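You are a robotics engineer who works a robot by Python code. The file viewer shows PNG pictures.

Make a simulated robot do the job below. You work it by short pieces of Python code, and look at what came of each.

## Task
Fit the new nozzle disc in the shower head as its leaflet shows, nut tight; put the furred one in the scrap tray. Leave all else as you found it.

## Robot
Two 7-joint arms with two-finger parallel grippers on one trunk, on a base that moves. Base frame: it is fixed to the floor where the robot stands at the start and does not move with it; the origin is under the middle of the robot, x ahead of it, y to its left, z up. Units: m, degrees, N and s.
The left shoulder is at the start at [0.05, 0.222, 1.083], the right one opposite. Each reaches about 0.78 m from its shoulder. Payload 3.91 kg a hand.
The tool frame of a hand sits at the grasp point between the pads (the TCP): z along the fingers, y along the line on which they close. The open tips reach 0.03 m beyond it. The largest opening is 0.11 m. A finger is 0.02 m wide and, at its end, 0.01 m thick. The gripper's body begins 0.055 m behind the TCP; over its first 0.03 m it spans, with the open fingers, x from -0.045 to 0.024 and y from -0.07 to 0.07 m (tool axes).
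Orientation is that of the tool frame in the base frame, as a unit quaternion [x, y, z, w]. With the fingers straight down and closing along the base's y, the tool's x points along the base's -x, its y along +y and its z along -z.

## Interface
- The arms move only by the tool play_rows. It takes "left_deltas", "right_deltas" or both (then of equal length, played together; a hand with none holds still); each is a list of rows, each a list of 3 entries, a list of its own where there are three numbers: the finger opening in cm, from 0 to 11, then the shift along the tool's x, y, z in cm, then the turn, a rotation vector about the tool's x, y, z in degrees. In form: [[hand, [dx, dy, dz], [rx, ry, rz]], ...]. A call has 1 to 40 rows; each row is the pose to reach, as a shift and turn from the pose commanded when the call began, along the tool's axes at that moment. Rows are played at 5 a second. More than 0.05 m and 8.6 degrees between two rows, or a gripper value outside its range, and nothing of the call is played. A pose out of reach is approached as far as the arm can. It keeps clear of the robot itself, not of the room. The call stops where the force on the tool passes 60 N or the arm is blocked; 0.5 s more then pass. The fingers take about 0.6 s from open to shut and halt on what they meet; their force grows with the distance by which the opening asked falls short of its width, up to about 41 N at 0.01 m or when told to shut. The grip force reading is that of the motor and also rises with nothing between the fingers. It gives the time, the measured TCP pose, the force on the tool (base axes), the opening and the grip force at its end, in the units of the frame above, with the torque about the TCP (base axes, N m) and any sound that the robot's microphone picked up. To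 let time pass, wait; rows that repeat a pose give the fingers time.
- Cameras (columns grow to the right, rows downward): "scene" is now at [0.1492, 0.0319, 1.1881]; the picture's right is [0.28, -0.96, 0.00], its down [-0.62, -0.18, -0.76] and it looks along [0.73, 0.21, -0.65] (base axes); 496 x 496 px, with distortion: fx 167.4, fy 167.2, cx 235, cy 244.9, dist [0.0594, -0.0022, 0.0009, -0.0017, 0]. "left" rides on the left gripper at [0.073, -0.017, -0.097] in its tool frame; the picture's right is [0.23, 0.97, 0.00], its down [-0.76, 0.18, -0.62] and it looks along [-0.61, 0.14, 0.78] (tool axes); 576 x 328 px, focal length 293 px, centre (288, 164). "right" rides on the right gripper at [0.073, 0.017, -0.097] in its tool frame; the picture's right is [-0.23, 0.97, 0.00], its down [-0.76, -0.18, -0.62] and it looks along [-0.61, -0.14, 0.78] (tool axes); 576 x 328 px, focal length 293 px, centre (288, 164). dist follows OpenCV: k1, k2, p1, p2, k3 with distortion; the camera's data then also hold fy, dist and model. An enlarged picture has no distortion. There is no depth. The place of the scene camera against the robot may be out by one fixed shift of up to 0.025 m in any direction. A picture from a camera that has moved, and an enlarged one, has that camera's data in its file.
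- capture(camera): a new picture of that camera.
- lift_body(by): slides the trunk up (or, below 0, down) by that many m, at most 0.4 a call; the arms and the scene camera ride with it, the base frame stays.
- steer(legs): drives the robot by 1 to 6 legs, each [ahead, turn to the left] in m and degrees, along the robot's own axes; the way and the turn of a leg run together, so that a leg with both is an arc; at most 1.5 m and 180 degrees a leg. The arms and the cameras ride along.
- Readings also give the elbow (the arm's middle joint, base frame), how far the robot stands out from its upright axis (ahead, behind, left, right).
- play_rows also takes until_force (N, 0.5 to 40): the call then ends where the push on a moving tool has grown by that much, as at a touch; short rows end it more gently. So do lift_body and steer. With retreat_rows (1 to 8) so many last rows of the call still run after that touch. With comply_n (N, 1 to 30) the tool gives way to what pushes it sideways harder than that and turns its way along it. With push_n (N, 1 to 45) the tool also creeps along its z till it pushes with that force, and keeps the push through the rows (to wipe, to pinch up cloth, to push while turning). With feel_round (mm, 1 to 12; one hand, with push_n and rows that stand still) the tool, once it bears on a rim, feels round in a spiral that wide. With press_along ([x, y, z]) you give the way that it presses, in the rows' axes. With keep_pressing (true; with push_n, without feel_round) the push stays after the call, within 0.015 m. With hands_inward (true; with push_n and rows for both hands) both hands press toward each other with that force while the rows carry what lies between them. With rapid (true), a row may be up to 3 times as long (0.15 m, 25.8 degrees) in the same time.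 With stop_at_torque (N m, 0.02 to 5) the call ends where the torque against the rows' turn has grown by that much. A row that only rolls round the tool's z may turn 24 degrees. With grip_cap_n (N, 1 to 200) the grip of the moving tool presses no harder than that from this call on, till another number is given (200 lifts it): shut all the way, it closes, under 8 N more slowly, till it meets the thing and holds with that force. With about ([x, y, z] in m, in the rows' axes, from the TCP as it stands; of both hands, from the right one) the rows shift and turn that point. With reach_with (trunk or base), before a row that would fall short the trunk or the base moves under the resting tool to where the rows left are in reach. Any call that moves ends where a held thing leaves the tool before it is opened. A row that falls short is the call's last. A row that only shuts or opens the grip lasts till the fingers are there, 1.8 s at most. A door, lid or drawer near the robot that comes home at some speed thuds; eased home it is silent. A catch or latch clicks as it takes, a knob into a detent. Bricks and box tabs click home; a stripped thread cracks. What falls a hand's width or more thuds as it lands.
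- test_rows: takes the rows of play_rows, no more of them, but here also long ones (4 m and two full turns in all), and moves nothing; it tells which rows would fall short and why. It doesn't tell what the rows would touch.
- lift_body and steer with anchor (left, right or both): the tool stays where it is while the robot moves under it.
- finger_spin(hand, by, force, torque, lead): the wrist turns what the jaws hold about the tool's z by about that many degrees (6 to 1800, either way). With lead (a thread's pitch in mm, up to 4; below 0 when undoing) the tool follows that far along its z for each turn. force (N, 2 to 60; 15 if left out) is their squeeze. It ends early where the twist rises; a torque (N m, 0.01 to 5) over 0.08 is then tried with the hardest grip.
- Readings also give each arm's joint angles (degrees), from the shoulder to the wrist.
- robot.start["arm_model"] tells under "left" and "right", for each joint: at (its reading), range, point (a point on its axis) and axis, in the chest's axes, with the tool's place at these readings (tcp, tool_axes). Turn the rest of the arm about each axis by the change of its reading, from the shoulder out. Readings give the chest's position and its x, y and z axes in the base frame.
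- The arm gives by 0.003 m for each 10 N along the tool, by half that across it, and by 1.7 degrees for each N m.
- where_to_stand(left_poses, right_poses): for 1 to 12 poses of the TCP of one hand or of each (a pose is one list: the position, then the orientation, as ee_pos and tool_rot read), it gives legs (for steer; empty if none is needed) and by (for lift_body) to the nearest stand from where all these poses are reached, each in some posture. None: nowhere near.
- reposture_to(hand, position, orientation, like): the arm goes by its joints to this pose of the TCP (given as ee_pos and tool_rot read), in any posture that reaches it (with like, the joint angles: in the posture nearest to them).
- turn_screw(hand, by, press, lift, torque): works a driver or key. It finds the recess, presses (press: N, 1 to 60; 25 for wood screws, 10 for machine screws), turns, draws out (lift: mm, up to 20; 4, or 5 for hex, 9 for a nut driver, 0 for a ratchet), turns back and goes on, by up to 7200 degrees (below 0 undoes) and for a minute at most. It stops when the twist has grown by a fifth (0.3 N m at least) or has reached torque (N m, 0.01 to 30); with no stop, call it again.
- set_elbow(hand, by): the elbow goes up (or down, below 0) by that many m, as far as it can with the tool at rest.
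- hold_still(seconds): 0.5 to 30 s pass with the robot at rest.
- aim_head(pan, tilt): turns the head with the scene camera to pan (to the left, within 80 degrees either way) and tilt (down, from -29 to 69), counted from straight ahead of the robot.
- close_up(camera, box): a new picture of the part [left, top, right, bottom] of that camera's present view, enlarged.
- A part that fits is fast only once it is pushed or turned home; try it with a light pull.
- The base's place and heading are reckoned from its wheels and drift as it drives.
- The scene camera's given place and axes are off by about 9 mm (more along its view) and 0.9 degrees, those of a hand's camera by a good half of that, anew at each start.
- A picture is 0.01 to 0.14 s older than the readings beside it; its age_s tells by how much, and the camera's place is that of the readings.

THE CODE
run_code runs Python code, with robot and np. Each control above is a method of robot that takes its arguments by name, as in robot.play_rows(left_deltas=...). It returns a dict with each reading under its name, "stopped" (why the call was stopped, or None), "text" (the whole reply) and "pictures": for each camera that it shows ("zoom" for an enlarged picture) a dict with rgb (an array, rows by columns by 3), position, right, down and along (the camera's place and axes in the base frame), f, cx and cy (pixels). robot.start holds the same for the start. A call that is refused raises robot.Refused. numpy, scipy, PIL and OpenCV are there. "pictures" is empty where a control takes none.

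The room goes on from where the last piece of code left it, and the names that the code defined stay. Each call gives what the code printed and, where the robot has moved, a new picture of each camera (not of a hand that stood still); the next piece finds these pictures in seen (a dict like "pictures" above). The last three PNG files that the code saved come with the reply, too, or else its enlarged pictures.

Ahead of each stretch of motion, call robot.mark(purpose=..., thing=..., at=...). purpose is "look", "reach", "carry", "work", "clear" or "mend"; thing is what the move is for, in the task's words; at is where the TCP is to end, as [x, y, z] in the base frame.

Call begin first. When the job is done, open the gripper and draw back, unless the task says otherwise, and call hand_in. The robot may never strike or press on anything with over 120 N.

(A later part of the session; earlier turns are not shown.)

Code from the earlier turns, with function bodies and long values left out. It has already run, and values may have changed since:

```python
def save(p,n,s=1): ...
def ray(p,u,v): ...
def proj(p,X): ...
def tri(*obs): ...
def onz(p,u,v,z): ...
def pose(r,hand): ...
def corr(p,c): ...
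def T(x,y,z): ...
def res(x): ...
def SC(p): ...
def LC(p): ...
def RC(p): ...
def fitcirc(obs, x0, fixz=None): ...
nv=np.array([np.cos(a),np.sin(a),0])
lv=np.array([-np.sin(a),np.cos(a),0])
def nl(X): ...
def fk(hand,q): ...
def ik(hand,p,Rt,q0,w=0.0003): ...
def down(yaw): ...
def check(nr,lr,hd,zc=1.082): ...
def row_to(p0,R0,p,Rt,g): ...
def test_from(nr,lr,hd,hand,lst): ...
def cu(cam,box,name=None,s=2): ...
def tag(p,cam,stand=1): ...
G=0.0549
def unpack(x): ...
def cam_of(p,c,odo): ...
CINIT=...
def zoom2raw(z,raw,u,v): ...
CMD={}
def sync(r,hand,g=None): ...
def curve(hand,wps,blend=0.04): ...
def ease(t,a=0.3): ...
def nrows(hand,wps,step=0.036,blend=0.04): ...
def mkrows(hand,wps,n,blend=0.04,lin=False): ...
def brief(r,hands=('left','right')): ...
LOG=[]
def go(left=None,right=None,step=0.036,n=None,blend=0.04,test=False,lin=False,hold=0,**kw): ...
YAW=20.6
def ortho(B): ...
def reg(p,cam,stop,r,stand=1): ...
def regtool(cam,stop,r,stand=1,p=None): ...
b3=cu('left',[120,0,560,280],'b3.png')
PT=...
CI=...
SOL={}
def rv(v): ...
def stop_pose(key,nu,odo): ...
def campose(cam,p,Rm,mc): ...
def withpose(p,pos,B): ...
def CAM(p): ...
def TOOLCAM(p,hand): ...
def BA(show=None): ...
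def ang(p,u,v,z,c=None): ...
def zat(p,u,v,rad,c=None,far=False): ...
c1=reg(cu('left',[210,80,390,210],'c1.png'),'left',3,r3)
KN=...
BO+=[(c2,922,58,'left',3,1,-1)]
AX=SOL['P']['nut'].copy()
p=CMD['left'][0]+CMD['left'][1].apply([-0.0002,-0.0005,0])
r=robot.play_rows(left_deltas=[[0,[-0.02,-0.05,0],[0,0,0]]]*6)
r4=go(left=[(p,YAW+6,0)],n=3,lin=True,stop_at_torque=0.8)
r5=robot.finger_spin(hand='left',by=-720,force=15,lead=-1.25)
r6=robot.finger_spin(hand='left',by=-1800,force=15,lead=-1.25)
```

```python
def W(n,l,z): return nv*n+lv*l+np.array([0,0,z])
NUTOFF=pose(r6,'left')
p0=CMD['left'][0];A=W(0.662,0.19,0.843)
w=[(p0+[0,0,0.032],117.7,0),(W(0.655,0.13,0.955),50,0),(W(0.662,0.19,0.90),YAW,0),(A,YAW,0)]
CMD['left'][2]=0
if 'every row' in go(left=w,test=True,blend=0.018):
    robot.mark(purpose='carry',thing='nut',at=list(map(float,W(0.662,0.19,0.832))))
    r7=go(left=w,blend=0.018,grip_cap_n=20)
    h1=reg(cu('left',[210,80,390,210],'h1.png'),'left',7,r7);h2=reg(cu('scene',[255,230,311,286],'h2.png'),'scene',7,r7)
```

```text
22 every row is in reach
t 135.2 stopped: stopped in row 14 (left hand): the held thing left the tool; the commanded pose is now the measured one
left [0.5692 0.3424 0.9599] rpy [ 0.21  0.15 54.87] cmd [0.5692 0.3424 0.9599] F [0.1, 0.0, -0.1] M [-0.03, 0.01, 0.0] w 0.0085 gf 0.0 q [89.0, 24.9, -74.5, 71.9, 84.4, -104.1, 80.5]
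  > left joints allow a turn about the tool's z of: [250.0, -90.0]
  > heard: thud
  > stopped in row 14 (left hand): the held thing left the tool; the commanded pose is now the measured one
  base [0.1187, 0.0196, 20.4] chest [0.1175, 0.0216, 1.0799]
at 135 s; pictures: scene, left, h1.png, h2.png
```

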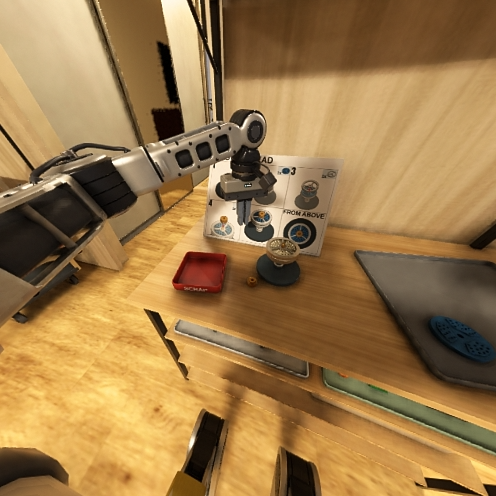

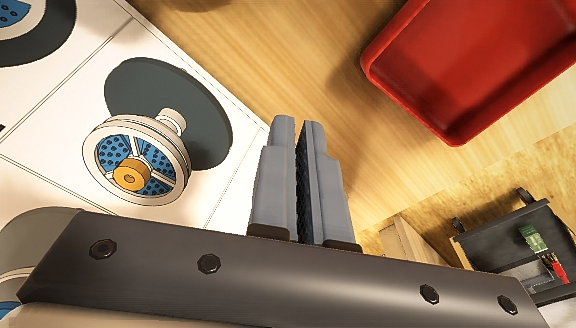

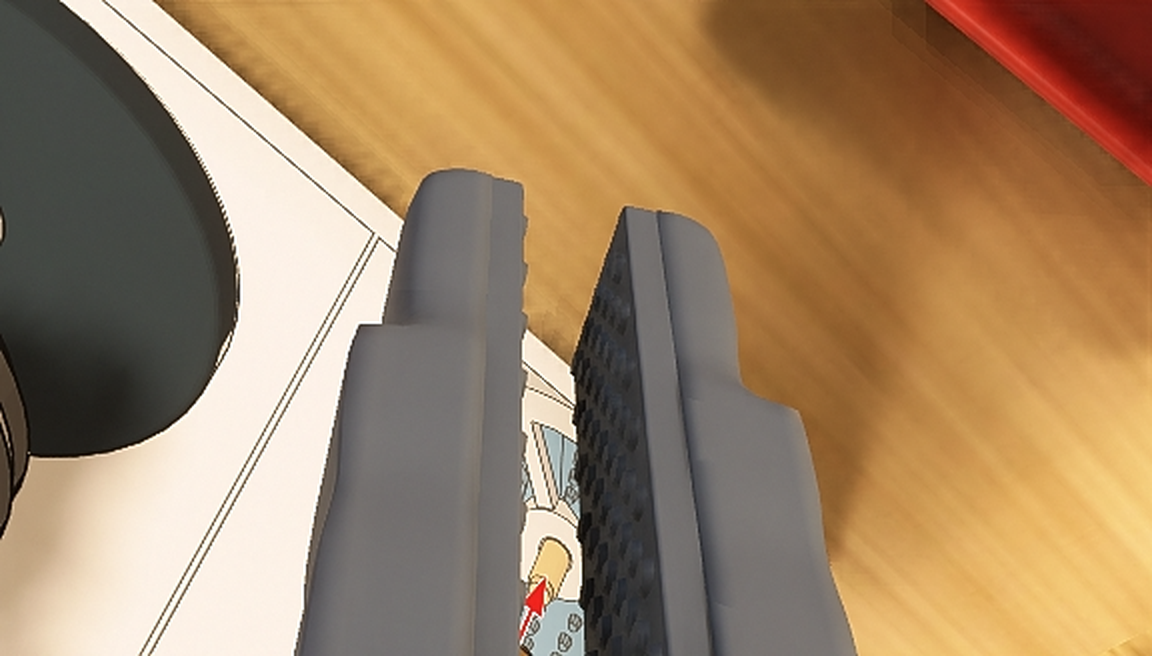

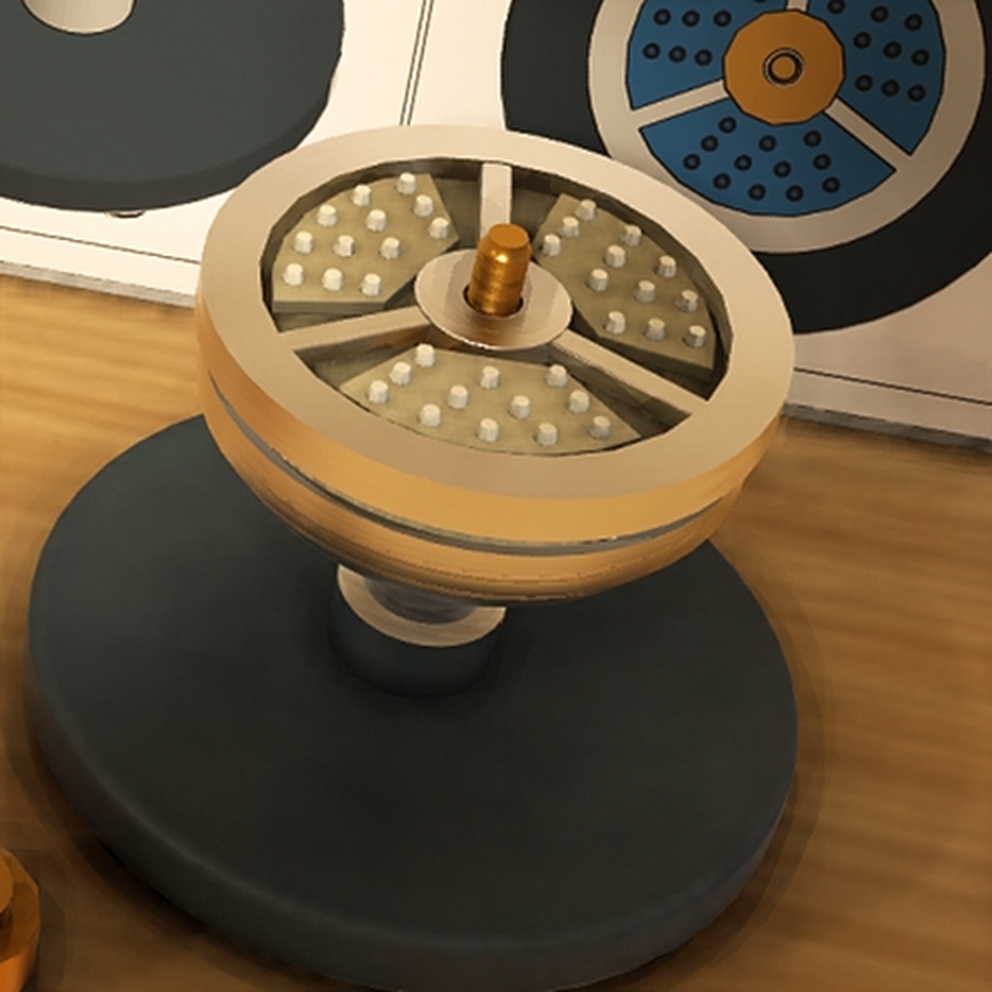

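```python
S7=seen['scene']
h3=reg(cu('scene',[235,264,269,298],'h3.png'),'scene',7,r7)
h4=reg(cu('scene',[190,230,310,320],'h4.png'),'scene',7,r7)
print(r7['text'])
rows,_=None,None
```

```text
time_s: 135.2
left_ee_pos: [0.5692, 0.3424, 0.9599]
left_tool_rot: [-0.461, 0.888, 0.001, -0.002]
left_ft_force: [0.1, 0.0, -0.1]
left_moment: [-0.03, 0.01, 0.0]
left_grip_width: 0.0085
left_grasp_force: 0.0
left_joint angles: [89.0, 24.9, -74.5, 71.9, 84.4, -104.1, 80.5]
left_elbow: [0.3074, 0.4448, 1.0814]
right_ee_pos: [0.4815, -0.2545, 1.0249]
right_tool_rot: [-0.178, 0.984, 0.0, 0.0]
right_ft_force: [1.1, -0.9, -0.2]
right_moment: [-0.01, 0.0, 0.0]
right_grip_width: 0.1099
right_grasp_force: 0.1
right_joint angles: [46.8, 112.1, -25.4, 128.9, -63.4, 98.1, -152.6]
right_elbow: [0.2804, -0.4535, 1.1641]
left joints allow a turn about the tool's z of: [250.0, -90.0]
trunk travel left (down, up): [-0.323, 0.16]
robot x, y, heading: [0.1187, 0.0196, 20.4]
stands out: [0.588, 0.293, 0.401, 0.572]
chest position: [0.1175, 0.0216, 1.0799]
chest axes: [[0.9366, 0.3505, 0.0001], [-0.3505, 0.9366, 0.0002], [0.0, -0.0002, 1.0]]
head pan, tilt: [16.3, 40.2]
heard: thud
stopped in row 14 (left hand): the held thing left the tool; the commanded pose is now the measured one
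at 135 s; pictures: h3.png, h4.png
```

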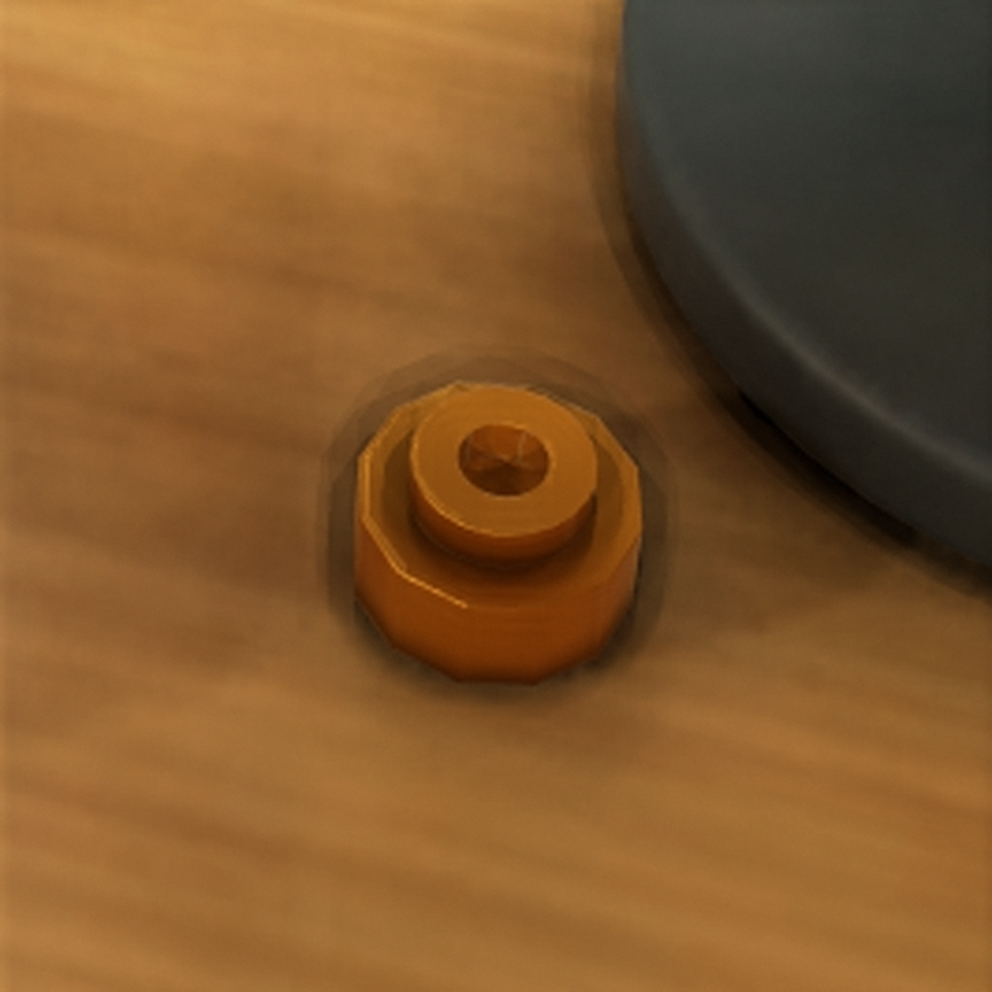

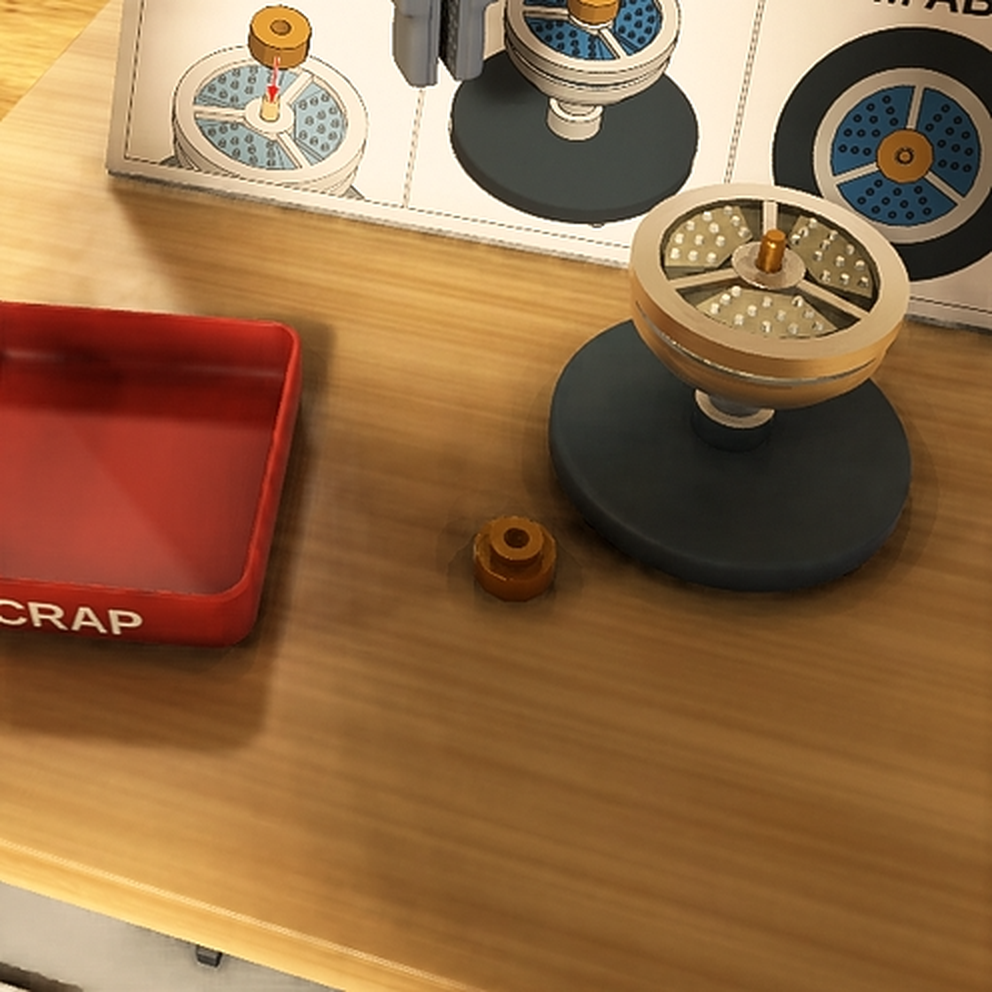

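```python
NUTP=onz(CAM(h3),504/2,460/2,0.817);print('nut',NUTP,nl(NUTP),np.linalg.norm((NUTP-AX)[:2]))
print('stud top',zat(h2,508,237,0.0001+0.003), onz(CAM(h2),508/2,237/2,0.905))
sync(r7,'right',11)
wl=[(W(0.615,0.215,0.965),YAW,10.5)]
wr=[(W(0.56,-0.16,0.995),YAW,11),([AX[0],AX[1],0.958],YAW,11)]
if 'every row' in go(left=wl,right=wr,test=True,blend=0.1):
    robot.mark(purpose='reach',thing='spoked ring',at=[float(AX[0]),float(AX[1]),0.958])
    r8=go(left=wl,right=wr,blend=0.1,grip_cap_n=200)
    i1=reg(cu('right',[150,0,430,190],'i1.png'),'right',8,r8);i2=reg(cu('scene',[240,195,330,285],'i2.png'),'scene',8,r8)
```

```text
nut [0.4919 0.2496 0.817 ] [0.5485 0.0586 0.817 ] 0.09935763613217184
stud top 0.9056 [0.5845 0.2173 0.905 ]
20 right hand would fall short: row 13, 14, 15, 16, 17, 18, 19, 20 (row 13: joint 1, 2 at its end (1 is at the shoulder); short by 0.022 m and 0.0 degrees; another posture of the arm reaches the last pose; with reach_with the robot looks for a place from which the rows are in reach)
at 135 s; pictures: scene
```

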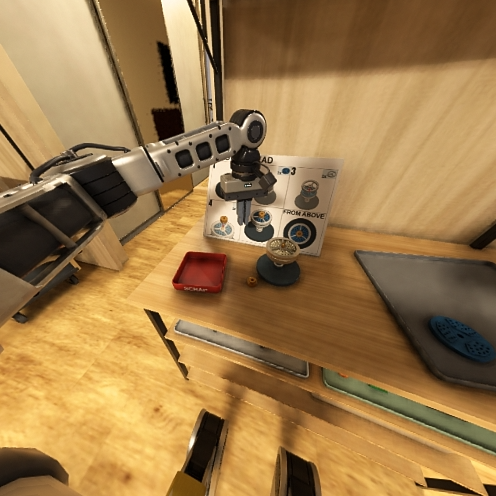

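```python
for wr in ([([AX[0],AX[1],0.958],YAW,11)],
           [(W(0.40,-0.22,0.99),YAW,11),([AX[0],AX[1],0.958],YAW,11)],
           [(W(0.42,-0.12,0.98),YAW,11),([AX[0],AX[1],0.958],YAW,11)],
           [(W(0.40,-0.25,0.94),YAW,11),(W(0.55,-0.08,0.96),YAW,11),([AX[0],AX[1],0.958],YAW,11)]):
    go(left=wl,right=wr,test=True,blend=0.1)
def chestT(r): return np.array(r['chest position']),np.array(r['chest axes']).T
def ikw(hand,p,Rt,q0,r=None,w=0.0003):
    c,A_=chestT(r or LOG[-1]);return ik(hand,A_.T@(np.array(p)-c),A_.T@Rt.as_matrix(),q0,w)
def fkw(hand,q,r=None):
    c,A_=chestT(r or LOG[-1]);p,Rm,pts=fk(hand,q);return c+A_@p,A_@Rm,[c+A_@x for x in pts]
q0=np.array(r7['right_joint angles'])
for like in ([85,13,-78,74,-98,99,-116],[85,10,-80,70,85,-98,58]):
    q1,e,er=ikw('right',[AX[0],AX[1],0.958],down(YAW),like);print(q1,e,er)
    for t in np.linspace(0,1,7):
        p,Rm,pts=fkw('right',q0+(q1-q0)*t);print('  ',nl(p),np.degrees(np.arccos(-Rm[2,2])).round(0),nl(pts[3]))
```

```text
20 right hand would fall short: row 13, 14, 15, 16, 17, 18, 19, 20 (row 13: joint 1, 2 at its end (1 is at the shoulder); short by 0.02 m and 0.0 degrees; another posture of the arm reaches the last pose; with reach_with the robot looks for a place from which the rows are in reach)
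21 right hand would fall short: row 13, 14, 15, 16, 17, 18, 19, 20, 21 (row 13: joint 1, 2 at its end (1 is at the shoulder); short by 0.004 m and 0.0 degrees; another posture of the arm reaches the last pose; with reach_with the robot looks for a place from which the rows are in reach)
21 right hand would fall short: row 13, 14, 15, 16, 17, 18, 19, 20, 21 (row 13: joint 1, 2 at its end (1 is at the shoulder); short by 0.025 m and 0.0 degrees; another posture of the arm reaches the last pose; with reach_with the robot looks for a place from which the rows are in reach)
21 right hand would fall short: row 14, 15, 16, 17, 18, 19, 20, 21 (row 14: joint 1, 2 at its end (1 is at the shoulder); short by 0.034 m and 0.0 degrees; another posture of the arm reaches the last pose; with reach_with the robot looks for a place from which the rows are in reach)
[  90.7287    1.8748  -76.4231   61.9217  -95.837   102.3323 -120.5747] 7.805489095843001e-06 0.0010424001023618904
   [ 0.3621 -0.4091  1.0231] 0.0 [ 0.1016 -0.5227  1.1642]
   [ 0.4315 -0.3974  0.9995] 12.0 [ 0.168  -0.5418  1.0981]
   [ 0.5022 -0.3565  0.9745] 20.0 [ 0.2496 -0.529   1.0506]
   [ 0.5643 -0.2858  0.956 ] 23.0 [ 0.3331 -0.4859  1.0282]
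   [ 0.6074 -0.1943  0.9477] 20.0 [ 0.4042 -0.4175  1.0313]
   [ 0.627  -0.0961  0.9489] 12.0 [ 0.4507 -0.331   1.0546]
code28:16: RuntimeWarning: invalid value encountered in arccos
  p,Rm,pts=fkw('right',q0+(q1-q0)*t);print('  ',nl(p),np.degrees(np.arccos(-Rm[2,2])).round(0),nl(pts[3]))
   [ 0.6258 -0.0038  0.958 ] nan [ 0.4645 -0.2357  1.0885]
[  91.7125    2.0938  -78.1767   61.9078   85.8797 -101.2896   59.507 ] 4.669729787629417e-06 0.0006492370976163984
   [ 0.3621 -0.4091  1.0231] 0.0 [ 0.1016 -0.5227  1.1642]
   [ 0.4764 -0.2867  1.0812] 57.0 [ 0.1678 -0.5418  1.0981]
   [ 0.5927 -0.2608  1.1891] 101.0 [ 0.2495 -0.529   1.0511]
   [ 0.7241 -0.2669  1.1973] 111.0 [ 0.3332 -0.4862  1.0295]
   [ 0.8042 -0.1976  1.1   ] 82.0 [ 0.4044 -0.4179  1.0338]
   [ 0.7605 -0.0797  0.9928] 42.0 [ 0.4507 -0.3317  1.0583]
   [ 0.6258 -0.0038  0.958 ] nan [ 0.4644 -0.2367  1.093 ]
at 135 s; pictures: scene
```

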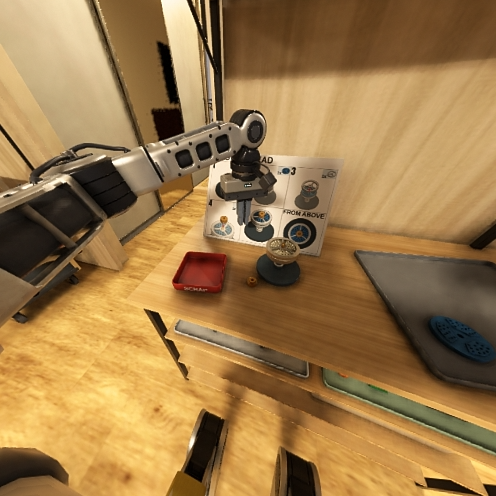

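```python
robot.mark(purpose='clear',thing='shower head',at=list(map(float,wl[0][0])))
r=go(left=wl,grip_cap_n=200)
tp=[float(AX[0]),float(AX[1]),0.978]
q1,e,er=ikw('right',tp,down(YAW),[85,13,-78,74,-98,99,-116]);print(q1)
robot.mark(purpose='reach',thing='spoked ring',at=tp)
r8=robot.reposture_to(hand='right',position=tp,orientation=list(map(float,down(YAW).as_quat())),like=list(map(float,q1)))
CMD['right']=[np.array(tp),down(YAW),11];LOG.append(r8);brief(r8)
i1=reg(cu('right',[140,0,440,190],'i1.png'),'right',8,r8);i2=reg(cu('scene',[240,190,335,285],'i2.png'),'scene',8,r8)
```

```text
t 137.3 stopped: None
left [0.5001 0.4208 0.9621] rpy [ 0.14 -0.49 20.98] cmd [0.4986 0.4194 0.965 ] F [0.3, -0.2, 0.1] M [0.0, 0.01, 0.02] w 0.1047 gf 0.1 q [87.5, 43.6, -73.1, 86.8, 87.0, -104.8, 42.9]
  > left joints allow a turn about the tool's z of: [210.0, -130.0]
  base [0.1187, 0.0196, 20.4] chest [0.1156, 0.0207, 1.0823]
[  92.6247    1.0685  -75.611    59.9627  -95.016   103.7963 -121.4595]
t 141.4 stopped: None
left [0.4998 0.4208 0.9623] rpy [ 0.18 -0.27 21.09] cmd [0.4986 0.4194 0.965 ] F [-1.0, -0.1, 0.4] M [-0.01, 0.0, -0.01] w 0.1047 gf 0.1 q [87.2, 43.7, -73.2, 86.9, 86.8, -104.6, 43.1]
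right [0.5854 0.2186 0.9791] rpy [ 0.09 -0.13 20.51] cmd [0.5863 0.2187 0.978 ] F [-0.6, -0.3, 0.0] M [0.01, -0.01, 0.02] w 0.1099 gf 0.1 q [92.2, 1.3, -75.4, 60.5, -95.5, 103.7, -121.2]
  base [0.1187, 0.0196, 20.4] chest [0.1161, 0.0218, 1.0851]
at 141 s; pictures: scene, right, left, i1.png, i2.png
```

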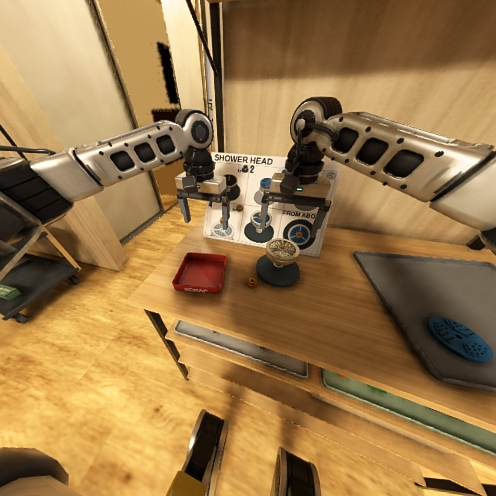

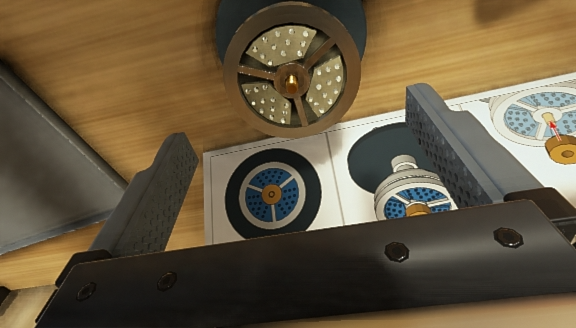

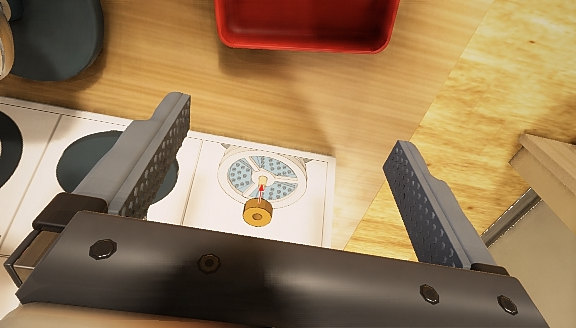

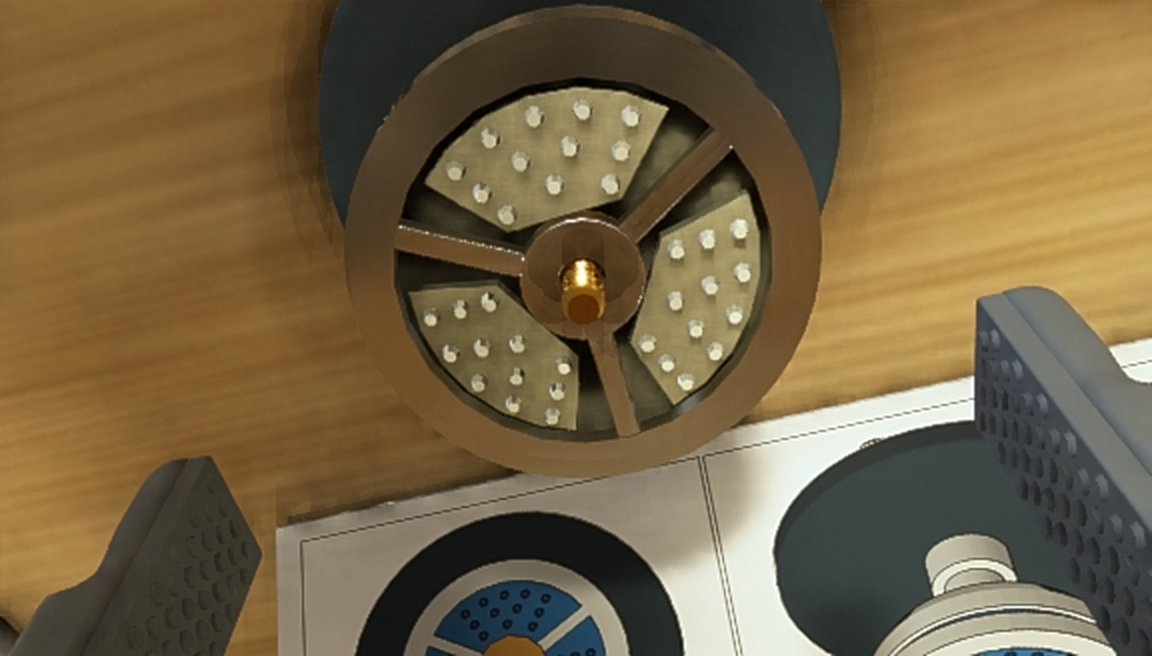

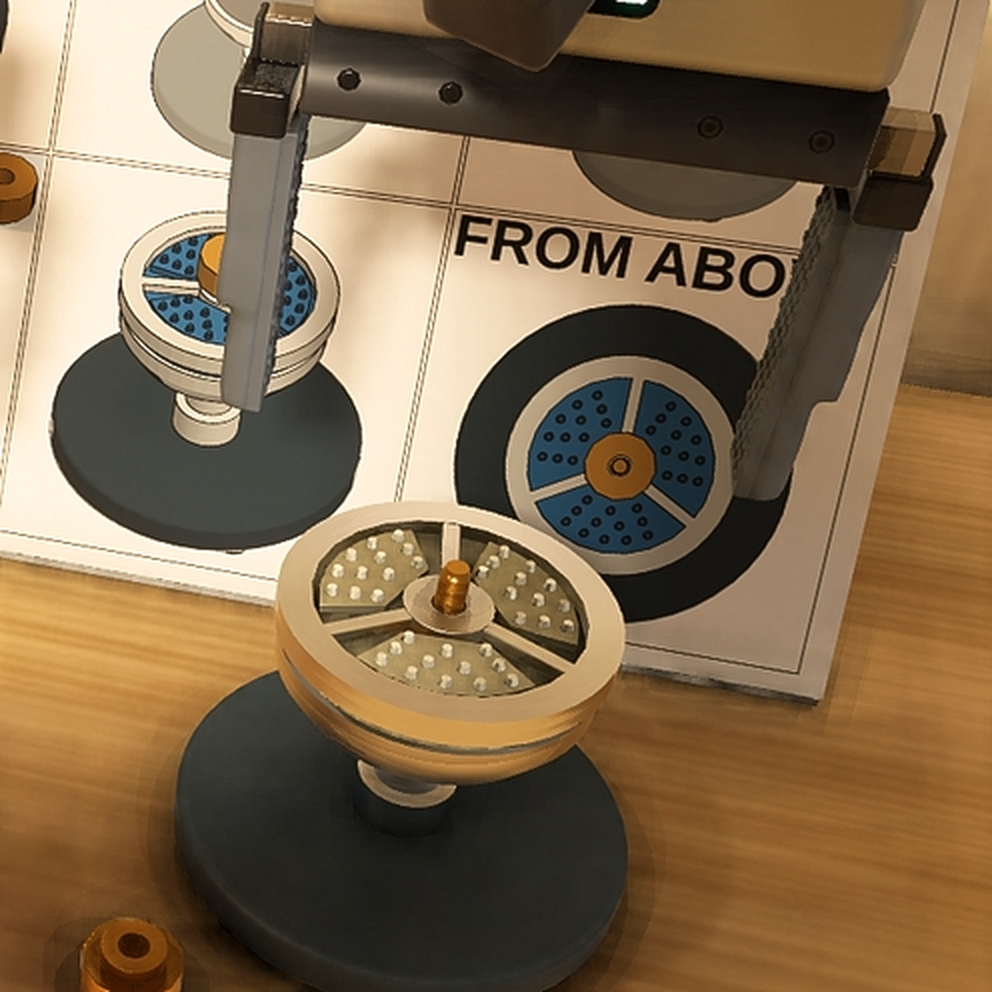

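```python
KN+=[(i2,259,411,'right',8,1,G),(i2,735,496,'right',8,1,-G)]
BO+=[(i2,348,78,'right',8,1,1),(i2,450,92,'right',8,0,1),(i2,709,127,'right',8,0,-1),(i2,821,141,'right',8,1,-1)]
PT['stud']=[(h2,508,237),(i1,583,309),(i2,457,566)]
PT['lfBR']+=[(i1,301,543),(i2,798,672)];PT['lfA']+=[(i2,620,466),(h2,784,67)]
PT['lfx2']=[(i1,702,457),(b3,473,379)] and [(i1,702,457),(c1,487,552)][:1]
del PT['lfx2']
PT['spk1b']=[(h2,711,401),(i1,398,222),(i2,579,663)];PT['spk2b']=[(h2,276,336),(i1,734,148),(i2,324,624)]
CI['ring2']=[(i1,[(345,270),(380,138),(470,50),(580,15),(700,52),(790,140),(821,260),(790,365),(700,448),(580,477),(450,440),(370,360)]),
 (h2,[(199,268),(250,172),(410,124),(600,152),(740,240),(795,355),(730,460),(560,497),(380,458),(250,380)])]
CINIT['ring2']=[0.586,0.2187,0.892,0.045]
BA(show=['nut','stud','disc','spk1b','spk2b'])
pp,Rm=stop_pose(('right',8),SOL['nu'],SOL['odo']);print('tool',pp,'stud in tool',Rm.T@(SOL['P']['stud']-pp),'ring',Rm.T@(SOL['C']['ring2'][:3]-pp))
```

```text
cost 103.4 495 222 {'left': array([-0.0031, -0.004 , -0.0062,  0.0049, -0.0036, -0.0079]), 'right': array([-0.0026, -0.0011, -0.0043, -0.0013,  0.0023, -0.0068]), 'scene': array([-0.015 ,  0.0048, -0.0131,  0.0089, -0.0081, -0.0154])} odo [-0.0024 -0.0006 -0.0028] fin [0.0096 0.0004 0.0008] bolt [ 0.0229  0.0251  0.0459 -0.0634]
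nut [0.5863 0.2188 0.909 ] nl [ 0.6258 -0.0037  0.909 ] sd [0.0006 0.0004 0.0012]
disc [ 0.6431 -0.1542  0.8126] nl [ 0.5465 -0.3725  0.8126] sd [0.0014 0.0008 0.0017]
stud [0.5853 0.2185 0.9049] nl [ 0.6248 -0.0036  0.9049] sd [0.001  0.0005 0.0015]
spk1b [0.5776 0.1815 0.8974] nl [ 0.6044 -0.0354  0.8974] sd [0.0009 0.0006 0.0015]
spk2b [0.5579 0.2413 0.8915] nl [0.6072 0.0274 0.8915] sd [0.0008 0.0006 0.0014]
circ ring [0.5861 0.2187 0.8922 0.0449]
circ nutc [0.5863 0.2188 0.909  0.0137]
circ base [0.5863 0.219  0.8122 0.0649]
circ disc [ 0.6432 -0.1541  0.8127  0.0404]
circ ring2 [0.5856 0.2186 0.8928 0.0449]
big ('lfBR', 892) [-3.2  0.6]
big ('spk1b', 398) [-6.3  0.9]
big cring [ 0.   3.   0.4  0.2  0.   0.3  0.4  0.  -1. ]
big cdisc [-0.3  2.8  0.6 -0.7 -0.9  1.5  1.  -1.1]
big cdisc [ 0.9 -0.2  1.3 -2.5 -0.9  0.8  0.4 -0.5 -2.6]
big ('nu', ('scene', 0)) [-3.2 -0.8  0.  -0.3  0.3  0. ]
tool [0.5857 0.2186 0.9788] stud in tool [0.0005 0.0001 0.0739] ring [0.0003 0.0001 0.086 ]
at 141 s; pictures: none, as the robot has not moved
```

```python
del PT['spk1b']
RG=SOL['C']['ring2'][:3].copy()
tgt=CMD['right'][0]+(np.array([0.5856,0.2186,0.8926])+[0,0,0.0203]-pp);print(tgt)
robot.mark(purpose='reach',thing='spoked ring',at=list(map(float,tgt)))
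r9=go(right=[(tgt,YAW,10.3)],n=6)
j1=reg(cu('right',[140,30,440,220],'j1.png'),'right',9,r9);j2=reg(cu('scene',[247,222,317,292],'j2.png'),'scene',9,r9)
```

```text
[0.5863 0.2187 0.9121]
t 143.1 stopped: None
right [0.5858 0.2198 0.9102] rpy [ 0.    0.   20.62] cmd [0.5863 0.2187 0.9121] F [1.3, 0.5, -0.4] M [0.0, -0.03, -0.01] w 0.1033 gf 0.1 q [85.7, 2.8, -79.1, 63.2, -98.7, 97.4, -120.5]
  > right joints allow a turn about the tool's z of: [300.0, -50.0]
  base [0.1187, 0.0196, 20.4] chest [0.1162, 0.0217, 1.0851]
at 143 s; pictures: scene, right, j1.png, j2.png
```

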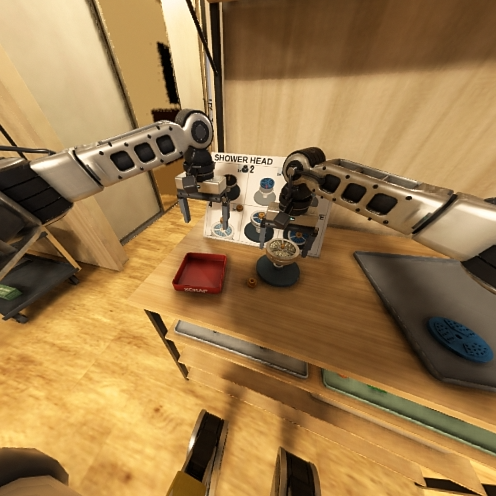

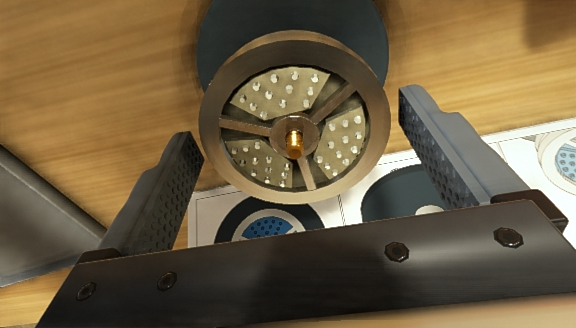

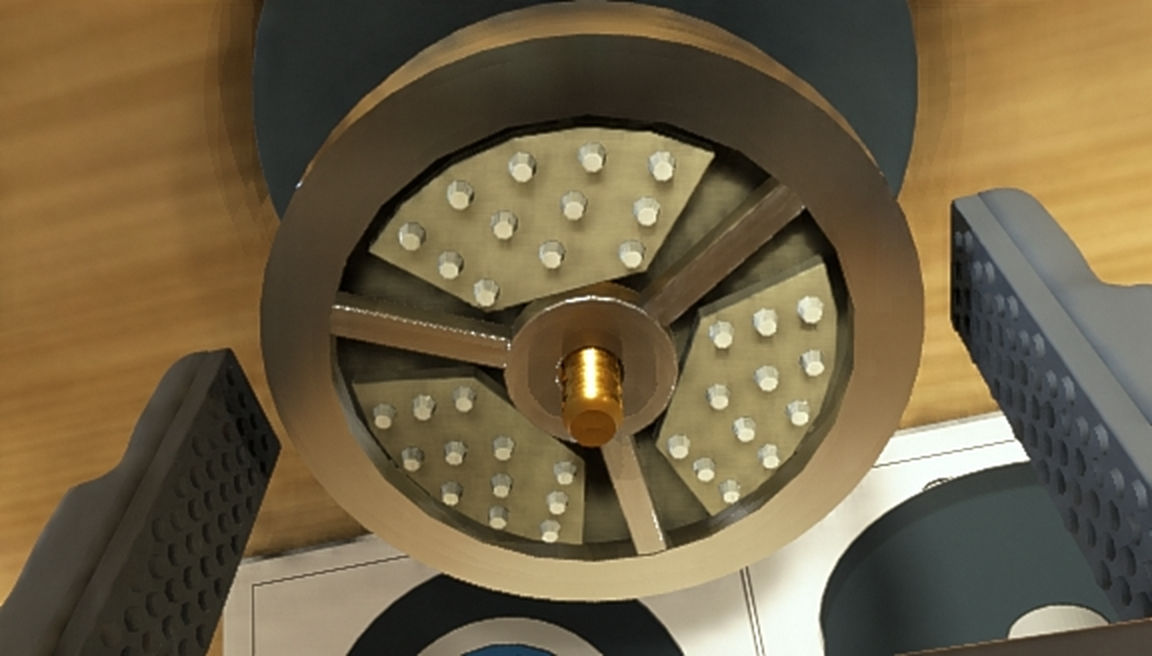

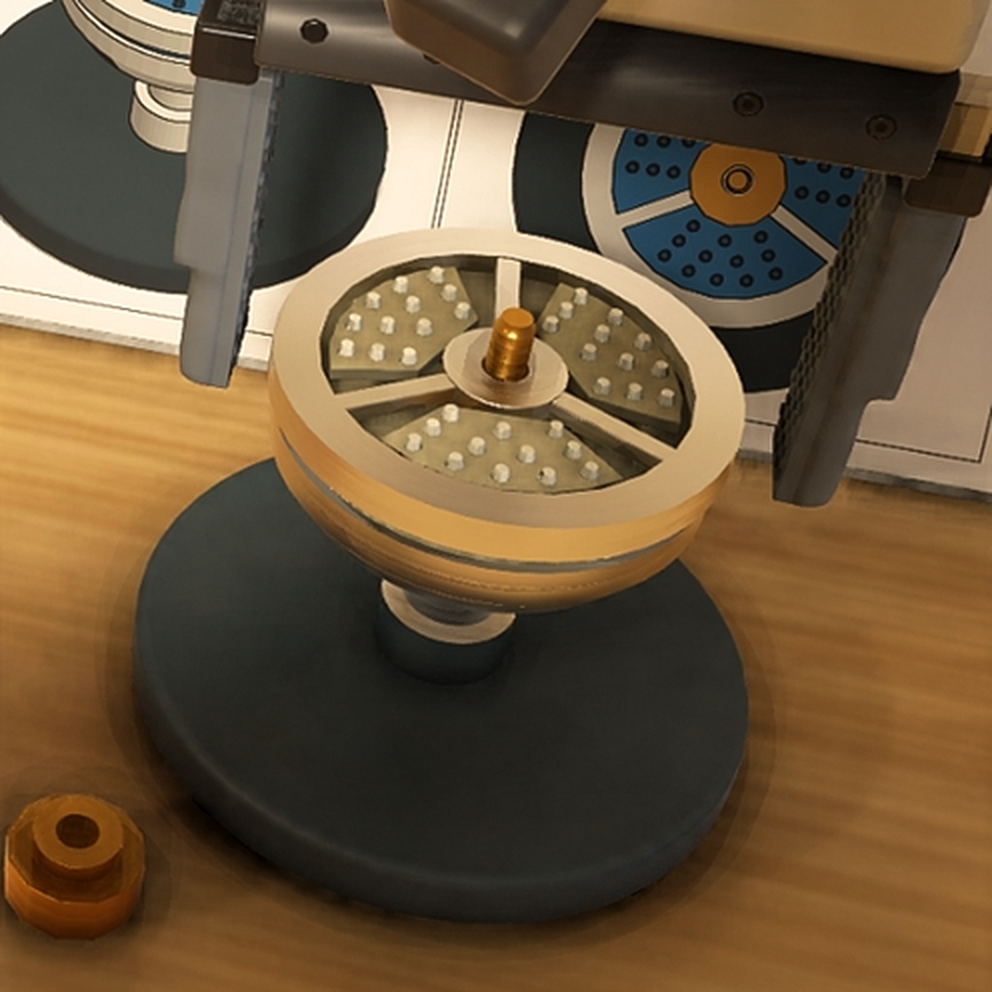

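```python
g=0.1033/2
KN+=[(j2,227,388,'right',9,1,g),(j2,773,500,'right',9,1,-g),(j1,231,348,'right',9,1,-g),(j1,281,441,'right',9,-1,-g),(j1,951,200,'right',9,1,g),(j1,951,324,'right',9,-1,g)]
BO+=[(j2,314,31,'right',9,1,1),(j2,747,103,'right',9,0,-1),(j2,880,127,'right',9,1,-1)]
PT['stud']+=[(j1,593,428),(j2,517,317)];PT['lfBR']+=[(j1,253,586),(j2,979,461)];PT['lfA']+=[(j2,738,180)]
PT['spk2b']+=[(j1,806,205),(j2,335,396)]
CI['ring2']+=[(j1,[(261,325),(310,175),(440,68),(590,33),(760,72),(890,195),(924,320),(880,458),(750,567),(590,601),(420,562),(300,460)])]
BA(show=['nut','stud','disc'])
def intool(hand,stop,X):
    pp,Rm=stop_pose((hand,stop),SOL['nu'],SOL['odo']);return Rm.T@(np.array(X)-pp)
pp,Rm=stop_pose(('right',9),SOL['nu'],SOL['odo']);print('tool',pp,'stud in tool',intool('right',9,SOL['P']['stud']),'ring',intool('right',9,SOL['C']['ring2'][:3]))
c=SOL['C']['ring2']
print('ring bottom',zat(j1,590,1,0.045,c),zat(j2,520,553,0.045,c),'bowl top',zat(j2,518,567,0.044,c))
```

```text
cost 101.0 545 231 {'left': array([-0.0032, -0.004 , -0.0062,  0.005 , -0.0035, -0.0079]), 'right': array([-0.0026, -0.0011, -0.0044, -0.0013,  0.0024, -0.0071]), 'scene': array([-0.0151,  0.0048, -0.0131,  0.0089, -0.0084, -0.0162])} odo [-0.0025 -0.0004 -0.0029] fin [0.0096 0.0004 0.0008] bolt [ 0.0229  0.0251  0.0459 -0.0634]
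nut [0.5862 0.219  0.909 ] nl [ 0.6258 -0.0035  0.909 ] sd [0.0005 0.0004 0.0011]
disc [ 0.6433 -0.154   0.8125] nl [ 0.5467 -0.3724  0.8125] sd [0.0013 0.0008 0.0016]
stud [0.585  0.2187 0.9053] nl [ 0.6245 -0.0033  0.9053] sd [0.0008 0.0004 0.0013]
circ ring [0.5861 0.2189 0.8922 0.0449]
circ nutc [0.5862 0.219  0.909  0.0137]
circ base [0.5862 0.2192 0.8122 0.0649]
circ disc [ 0.6434 -0.154   0.8126  0.0404]
circ ring2 [0.5852 0.2187 0.8931 0.0448]
big ('kn', 281) [-0.2  3. ]
big ('lfBR', 892) [-3.5  0.7]
big cring [ 0.   3.   0.4  0.2  0.   0.3  0.4  0.  -1. ]
big cdisc [-0.3  2.9  0.7 -0.6 -0.8  1.5  1.  -1.1]
big cdisc [ 0.8 -0.2  1.3 -2.5 -0.9  0.8  0.4 -0.5 -2.7]
big ('nu', ('scene', 0)) [-3.1 -0.9  0.  -0.3  0.3 -0.1]
tool [0.5861 0.2184 0.9111] stud in tool [0.0009 0.0007 0.0058] ring [0.0008 0.0006 0.0179]
ring bottom 0.8795 0.8862 bowl top 0.8816
at 143 s; pictures: none, as the robot has not moved
```

```python
p=CMD['right'][0]+CMD['right'][1].apply([0.0007,0.0005,-0.004])
robot.mark(purpose='reach',thing='spoked ring',at=list(map(float,p)))
d=[0.07,0.05,-0.4]
r10=robot.play_rows(right_deltas=[[10.0,d,[0,0,0]],[9.4,d,[0,0,0]]]+[[7.5,d,[0,0,0]]]*4);CMD['right']=[p,CMD['right'][1],7.5];LOG.append(r10);brief(r10,['right'])
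RINGCMD=p.copy()
k1=reg(cu('right',[140,30,440,220],'k1.png'),'right',10,r10);k2=reg(cu('scene',[247,222,317,292],'k2.png'),'scene',10,r10)
```

```text
t 144.6 stopped: None
right [0.5849 0.2183 0.9143] rpy [ 0.11 -0.02 20.62] cmd [0.5854 0.2189 0.9161] F [0.0, 1.1, -0.1] M [0.01, 0.0, 0.01] w 0.0889 gf 41.1 q [86.0, 2.8, -78.9, 63.5, -98.5, 97.8, -120.3]
  > right joints allow a turn about the tool's z of: [300.0, -50.0]
  base [0.1187, 0.0196, 20.4] chest [0.1162, 0.0217, 1.0851]
at 145 s; pictures: scene, right, k1.png, k2.png
```

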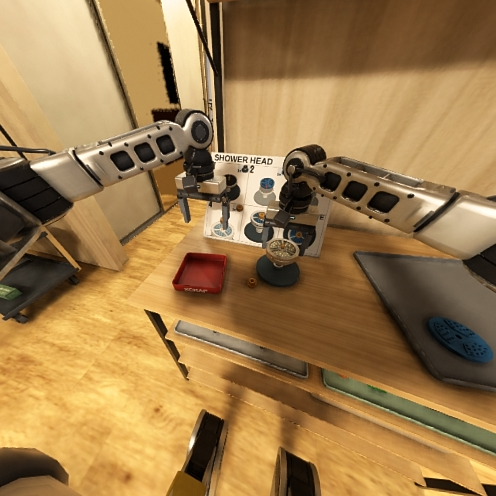

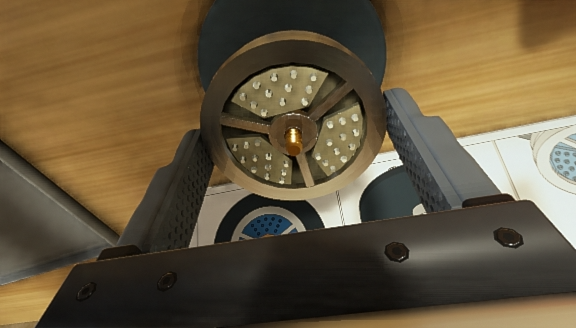

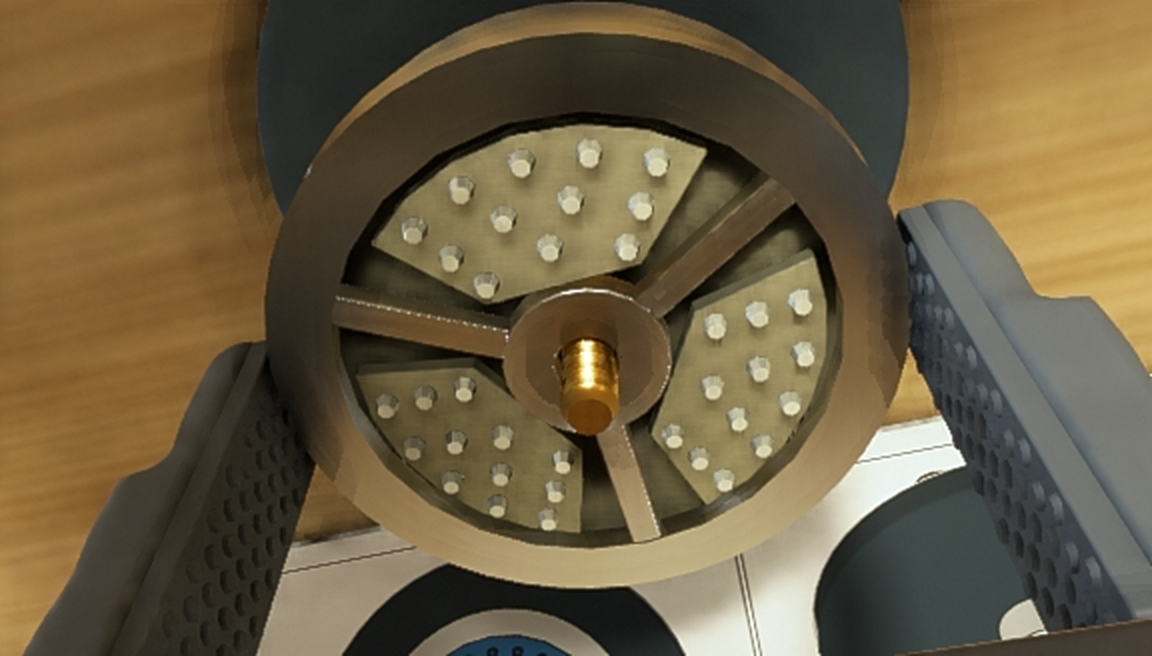

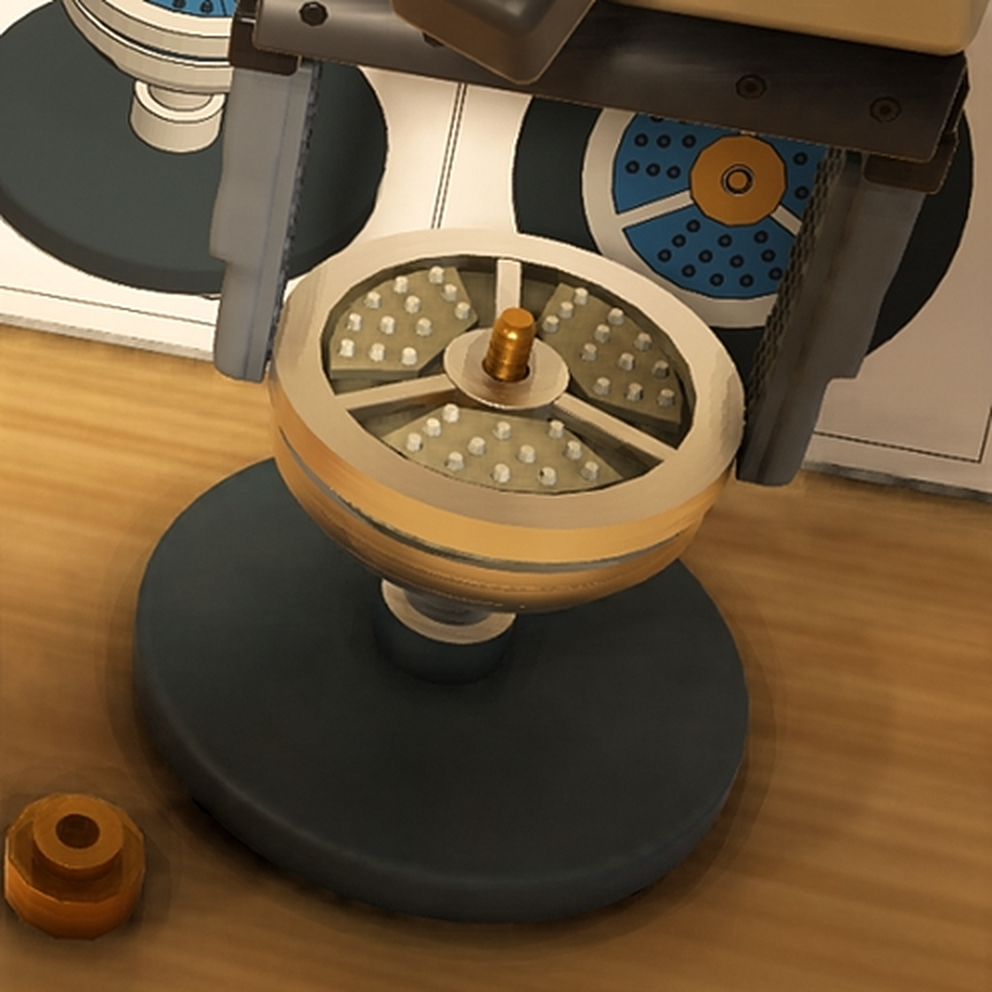

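```python
B=W(0.535,-0.165,0.83)
robot.mark(purpose='carry',thing='spoked ring',at=list(map(float,B)))
r11=go(right=[(RINGCMD+[0,0,0.033],YAW,7.5)],n=7,until_force=8)
l1=reg(cu('right',[140,30,440,220],'l1.png'),'right',11,r11);l2=reg(cu('scene',[247,212,317,282],'l2.png'),'scene',11,r11)
```

```text
t 146.6 stopped: None
right [0.5849 0.219  0.9493] rpy [ 0.13  0.09 20.62] cmd [0.5854 0.2189 0.9491] F [-0.7, 0.1, -1.0] M [-0.02, -0.01, 0.01] w 0.0889 gf 40.9 q [89.4, 2.3, -77.3, 62.7, -96.4, 100.9, -120.3]
  > right joints allow a turn about the tool's z of: [290.0, -50.0]
  base [0.1187, 0.0196, 20.4] chest [0.1162, 0.0218, 1.0851]
at 147 s; pictures: scene, right, l1.png, l2.png
```

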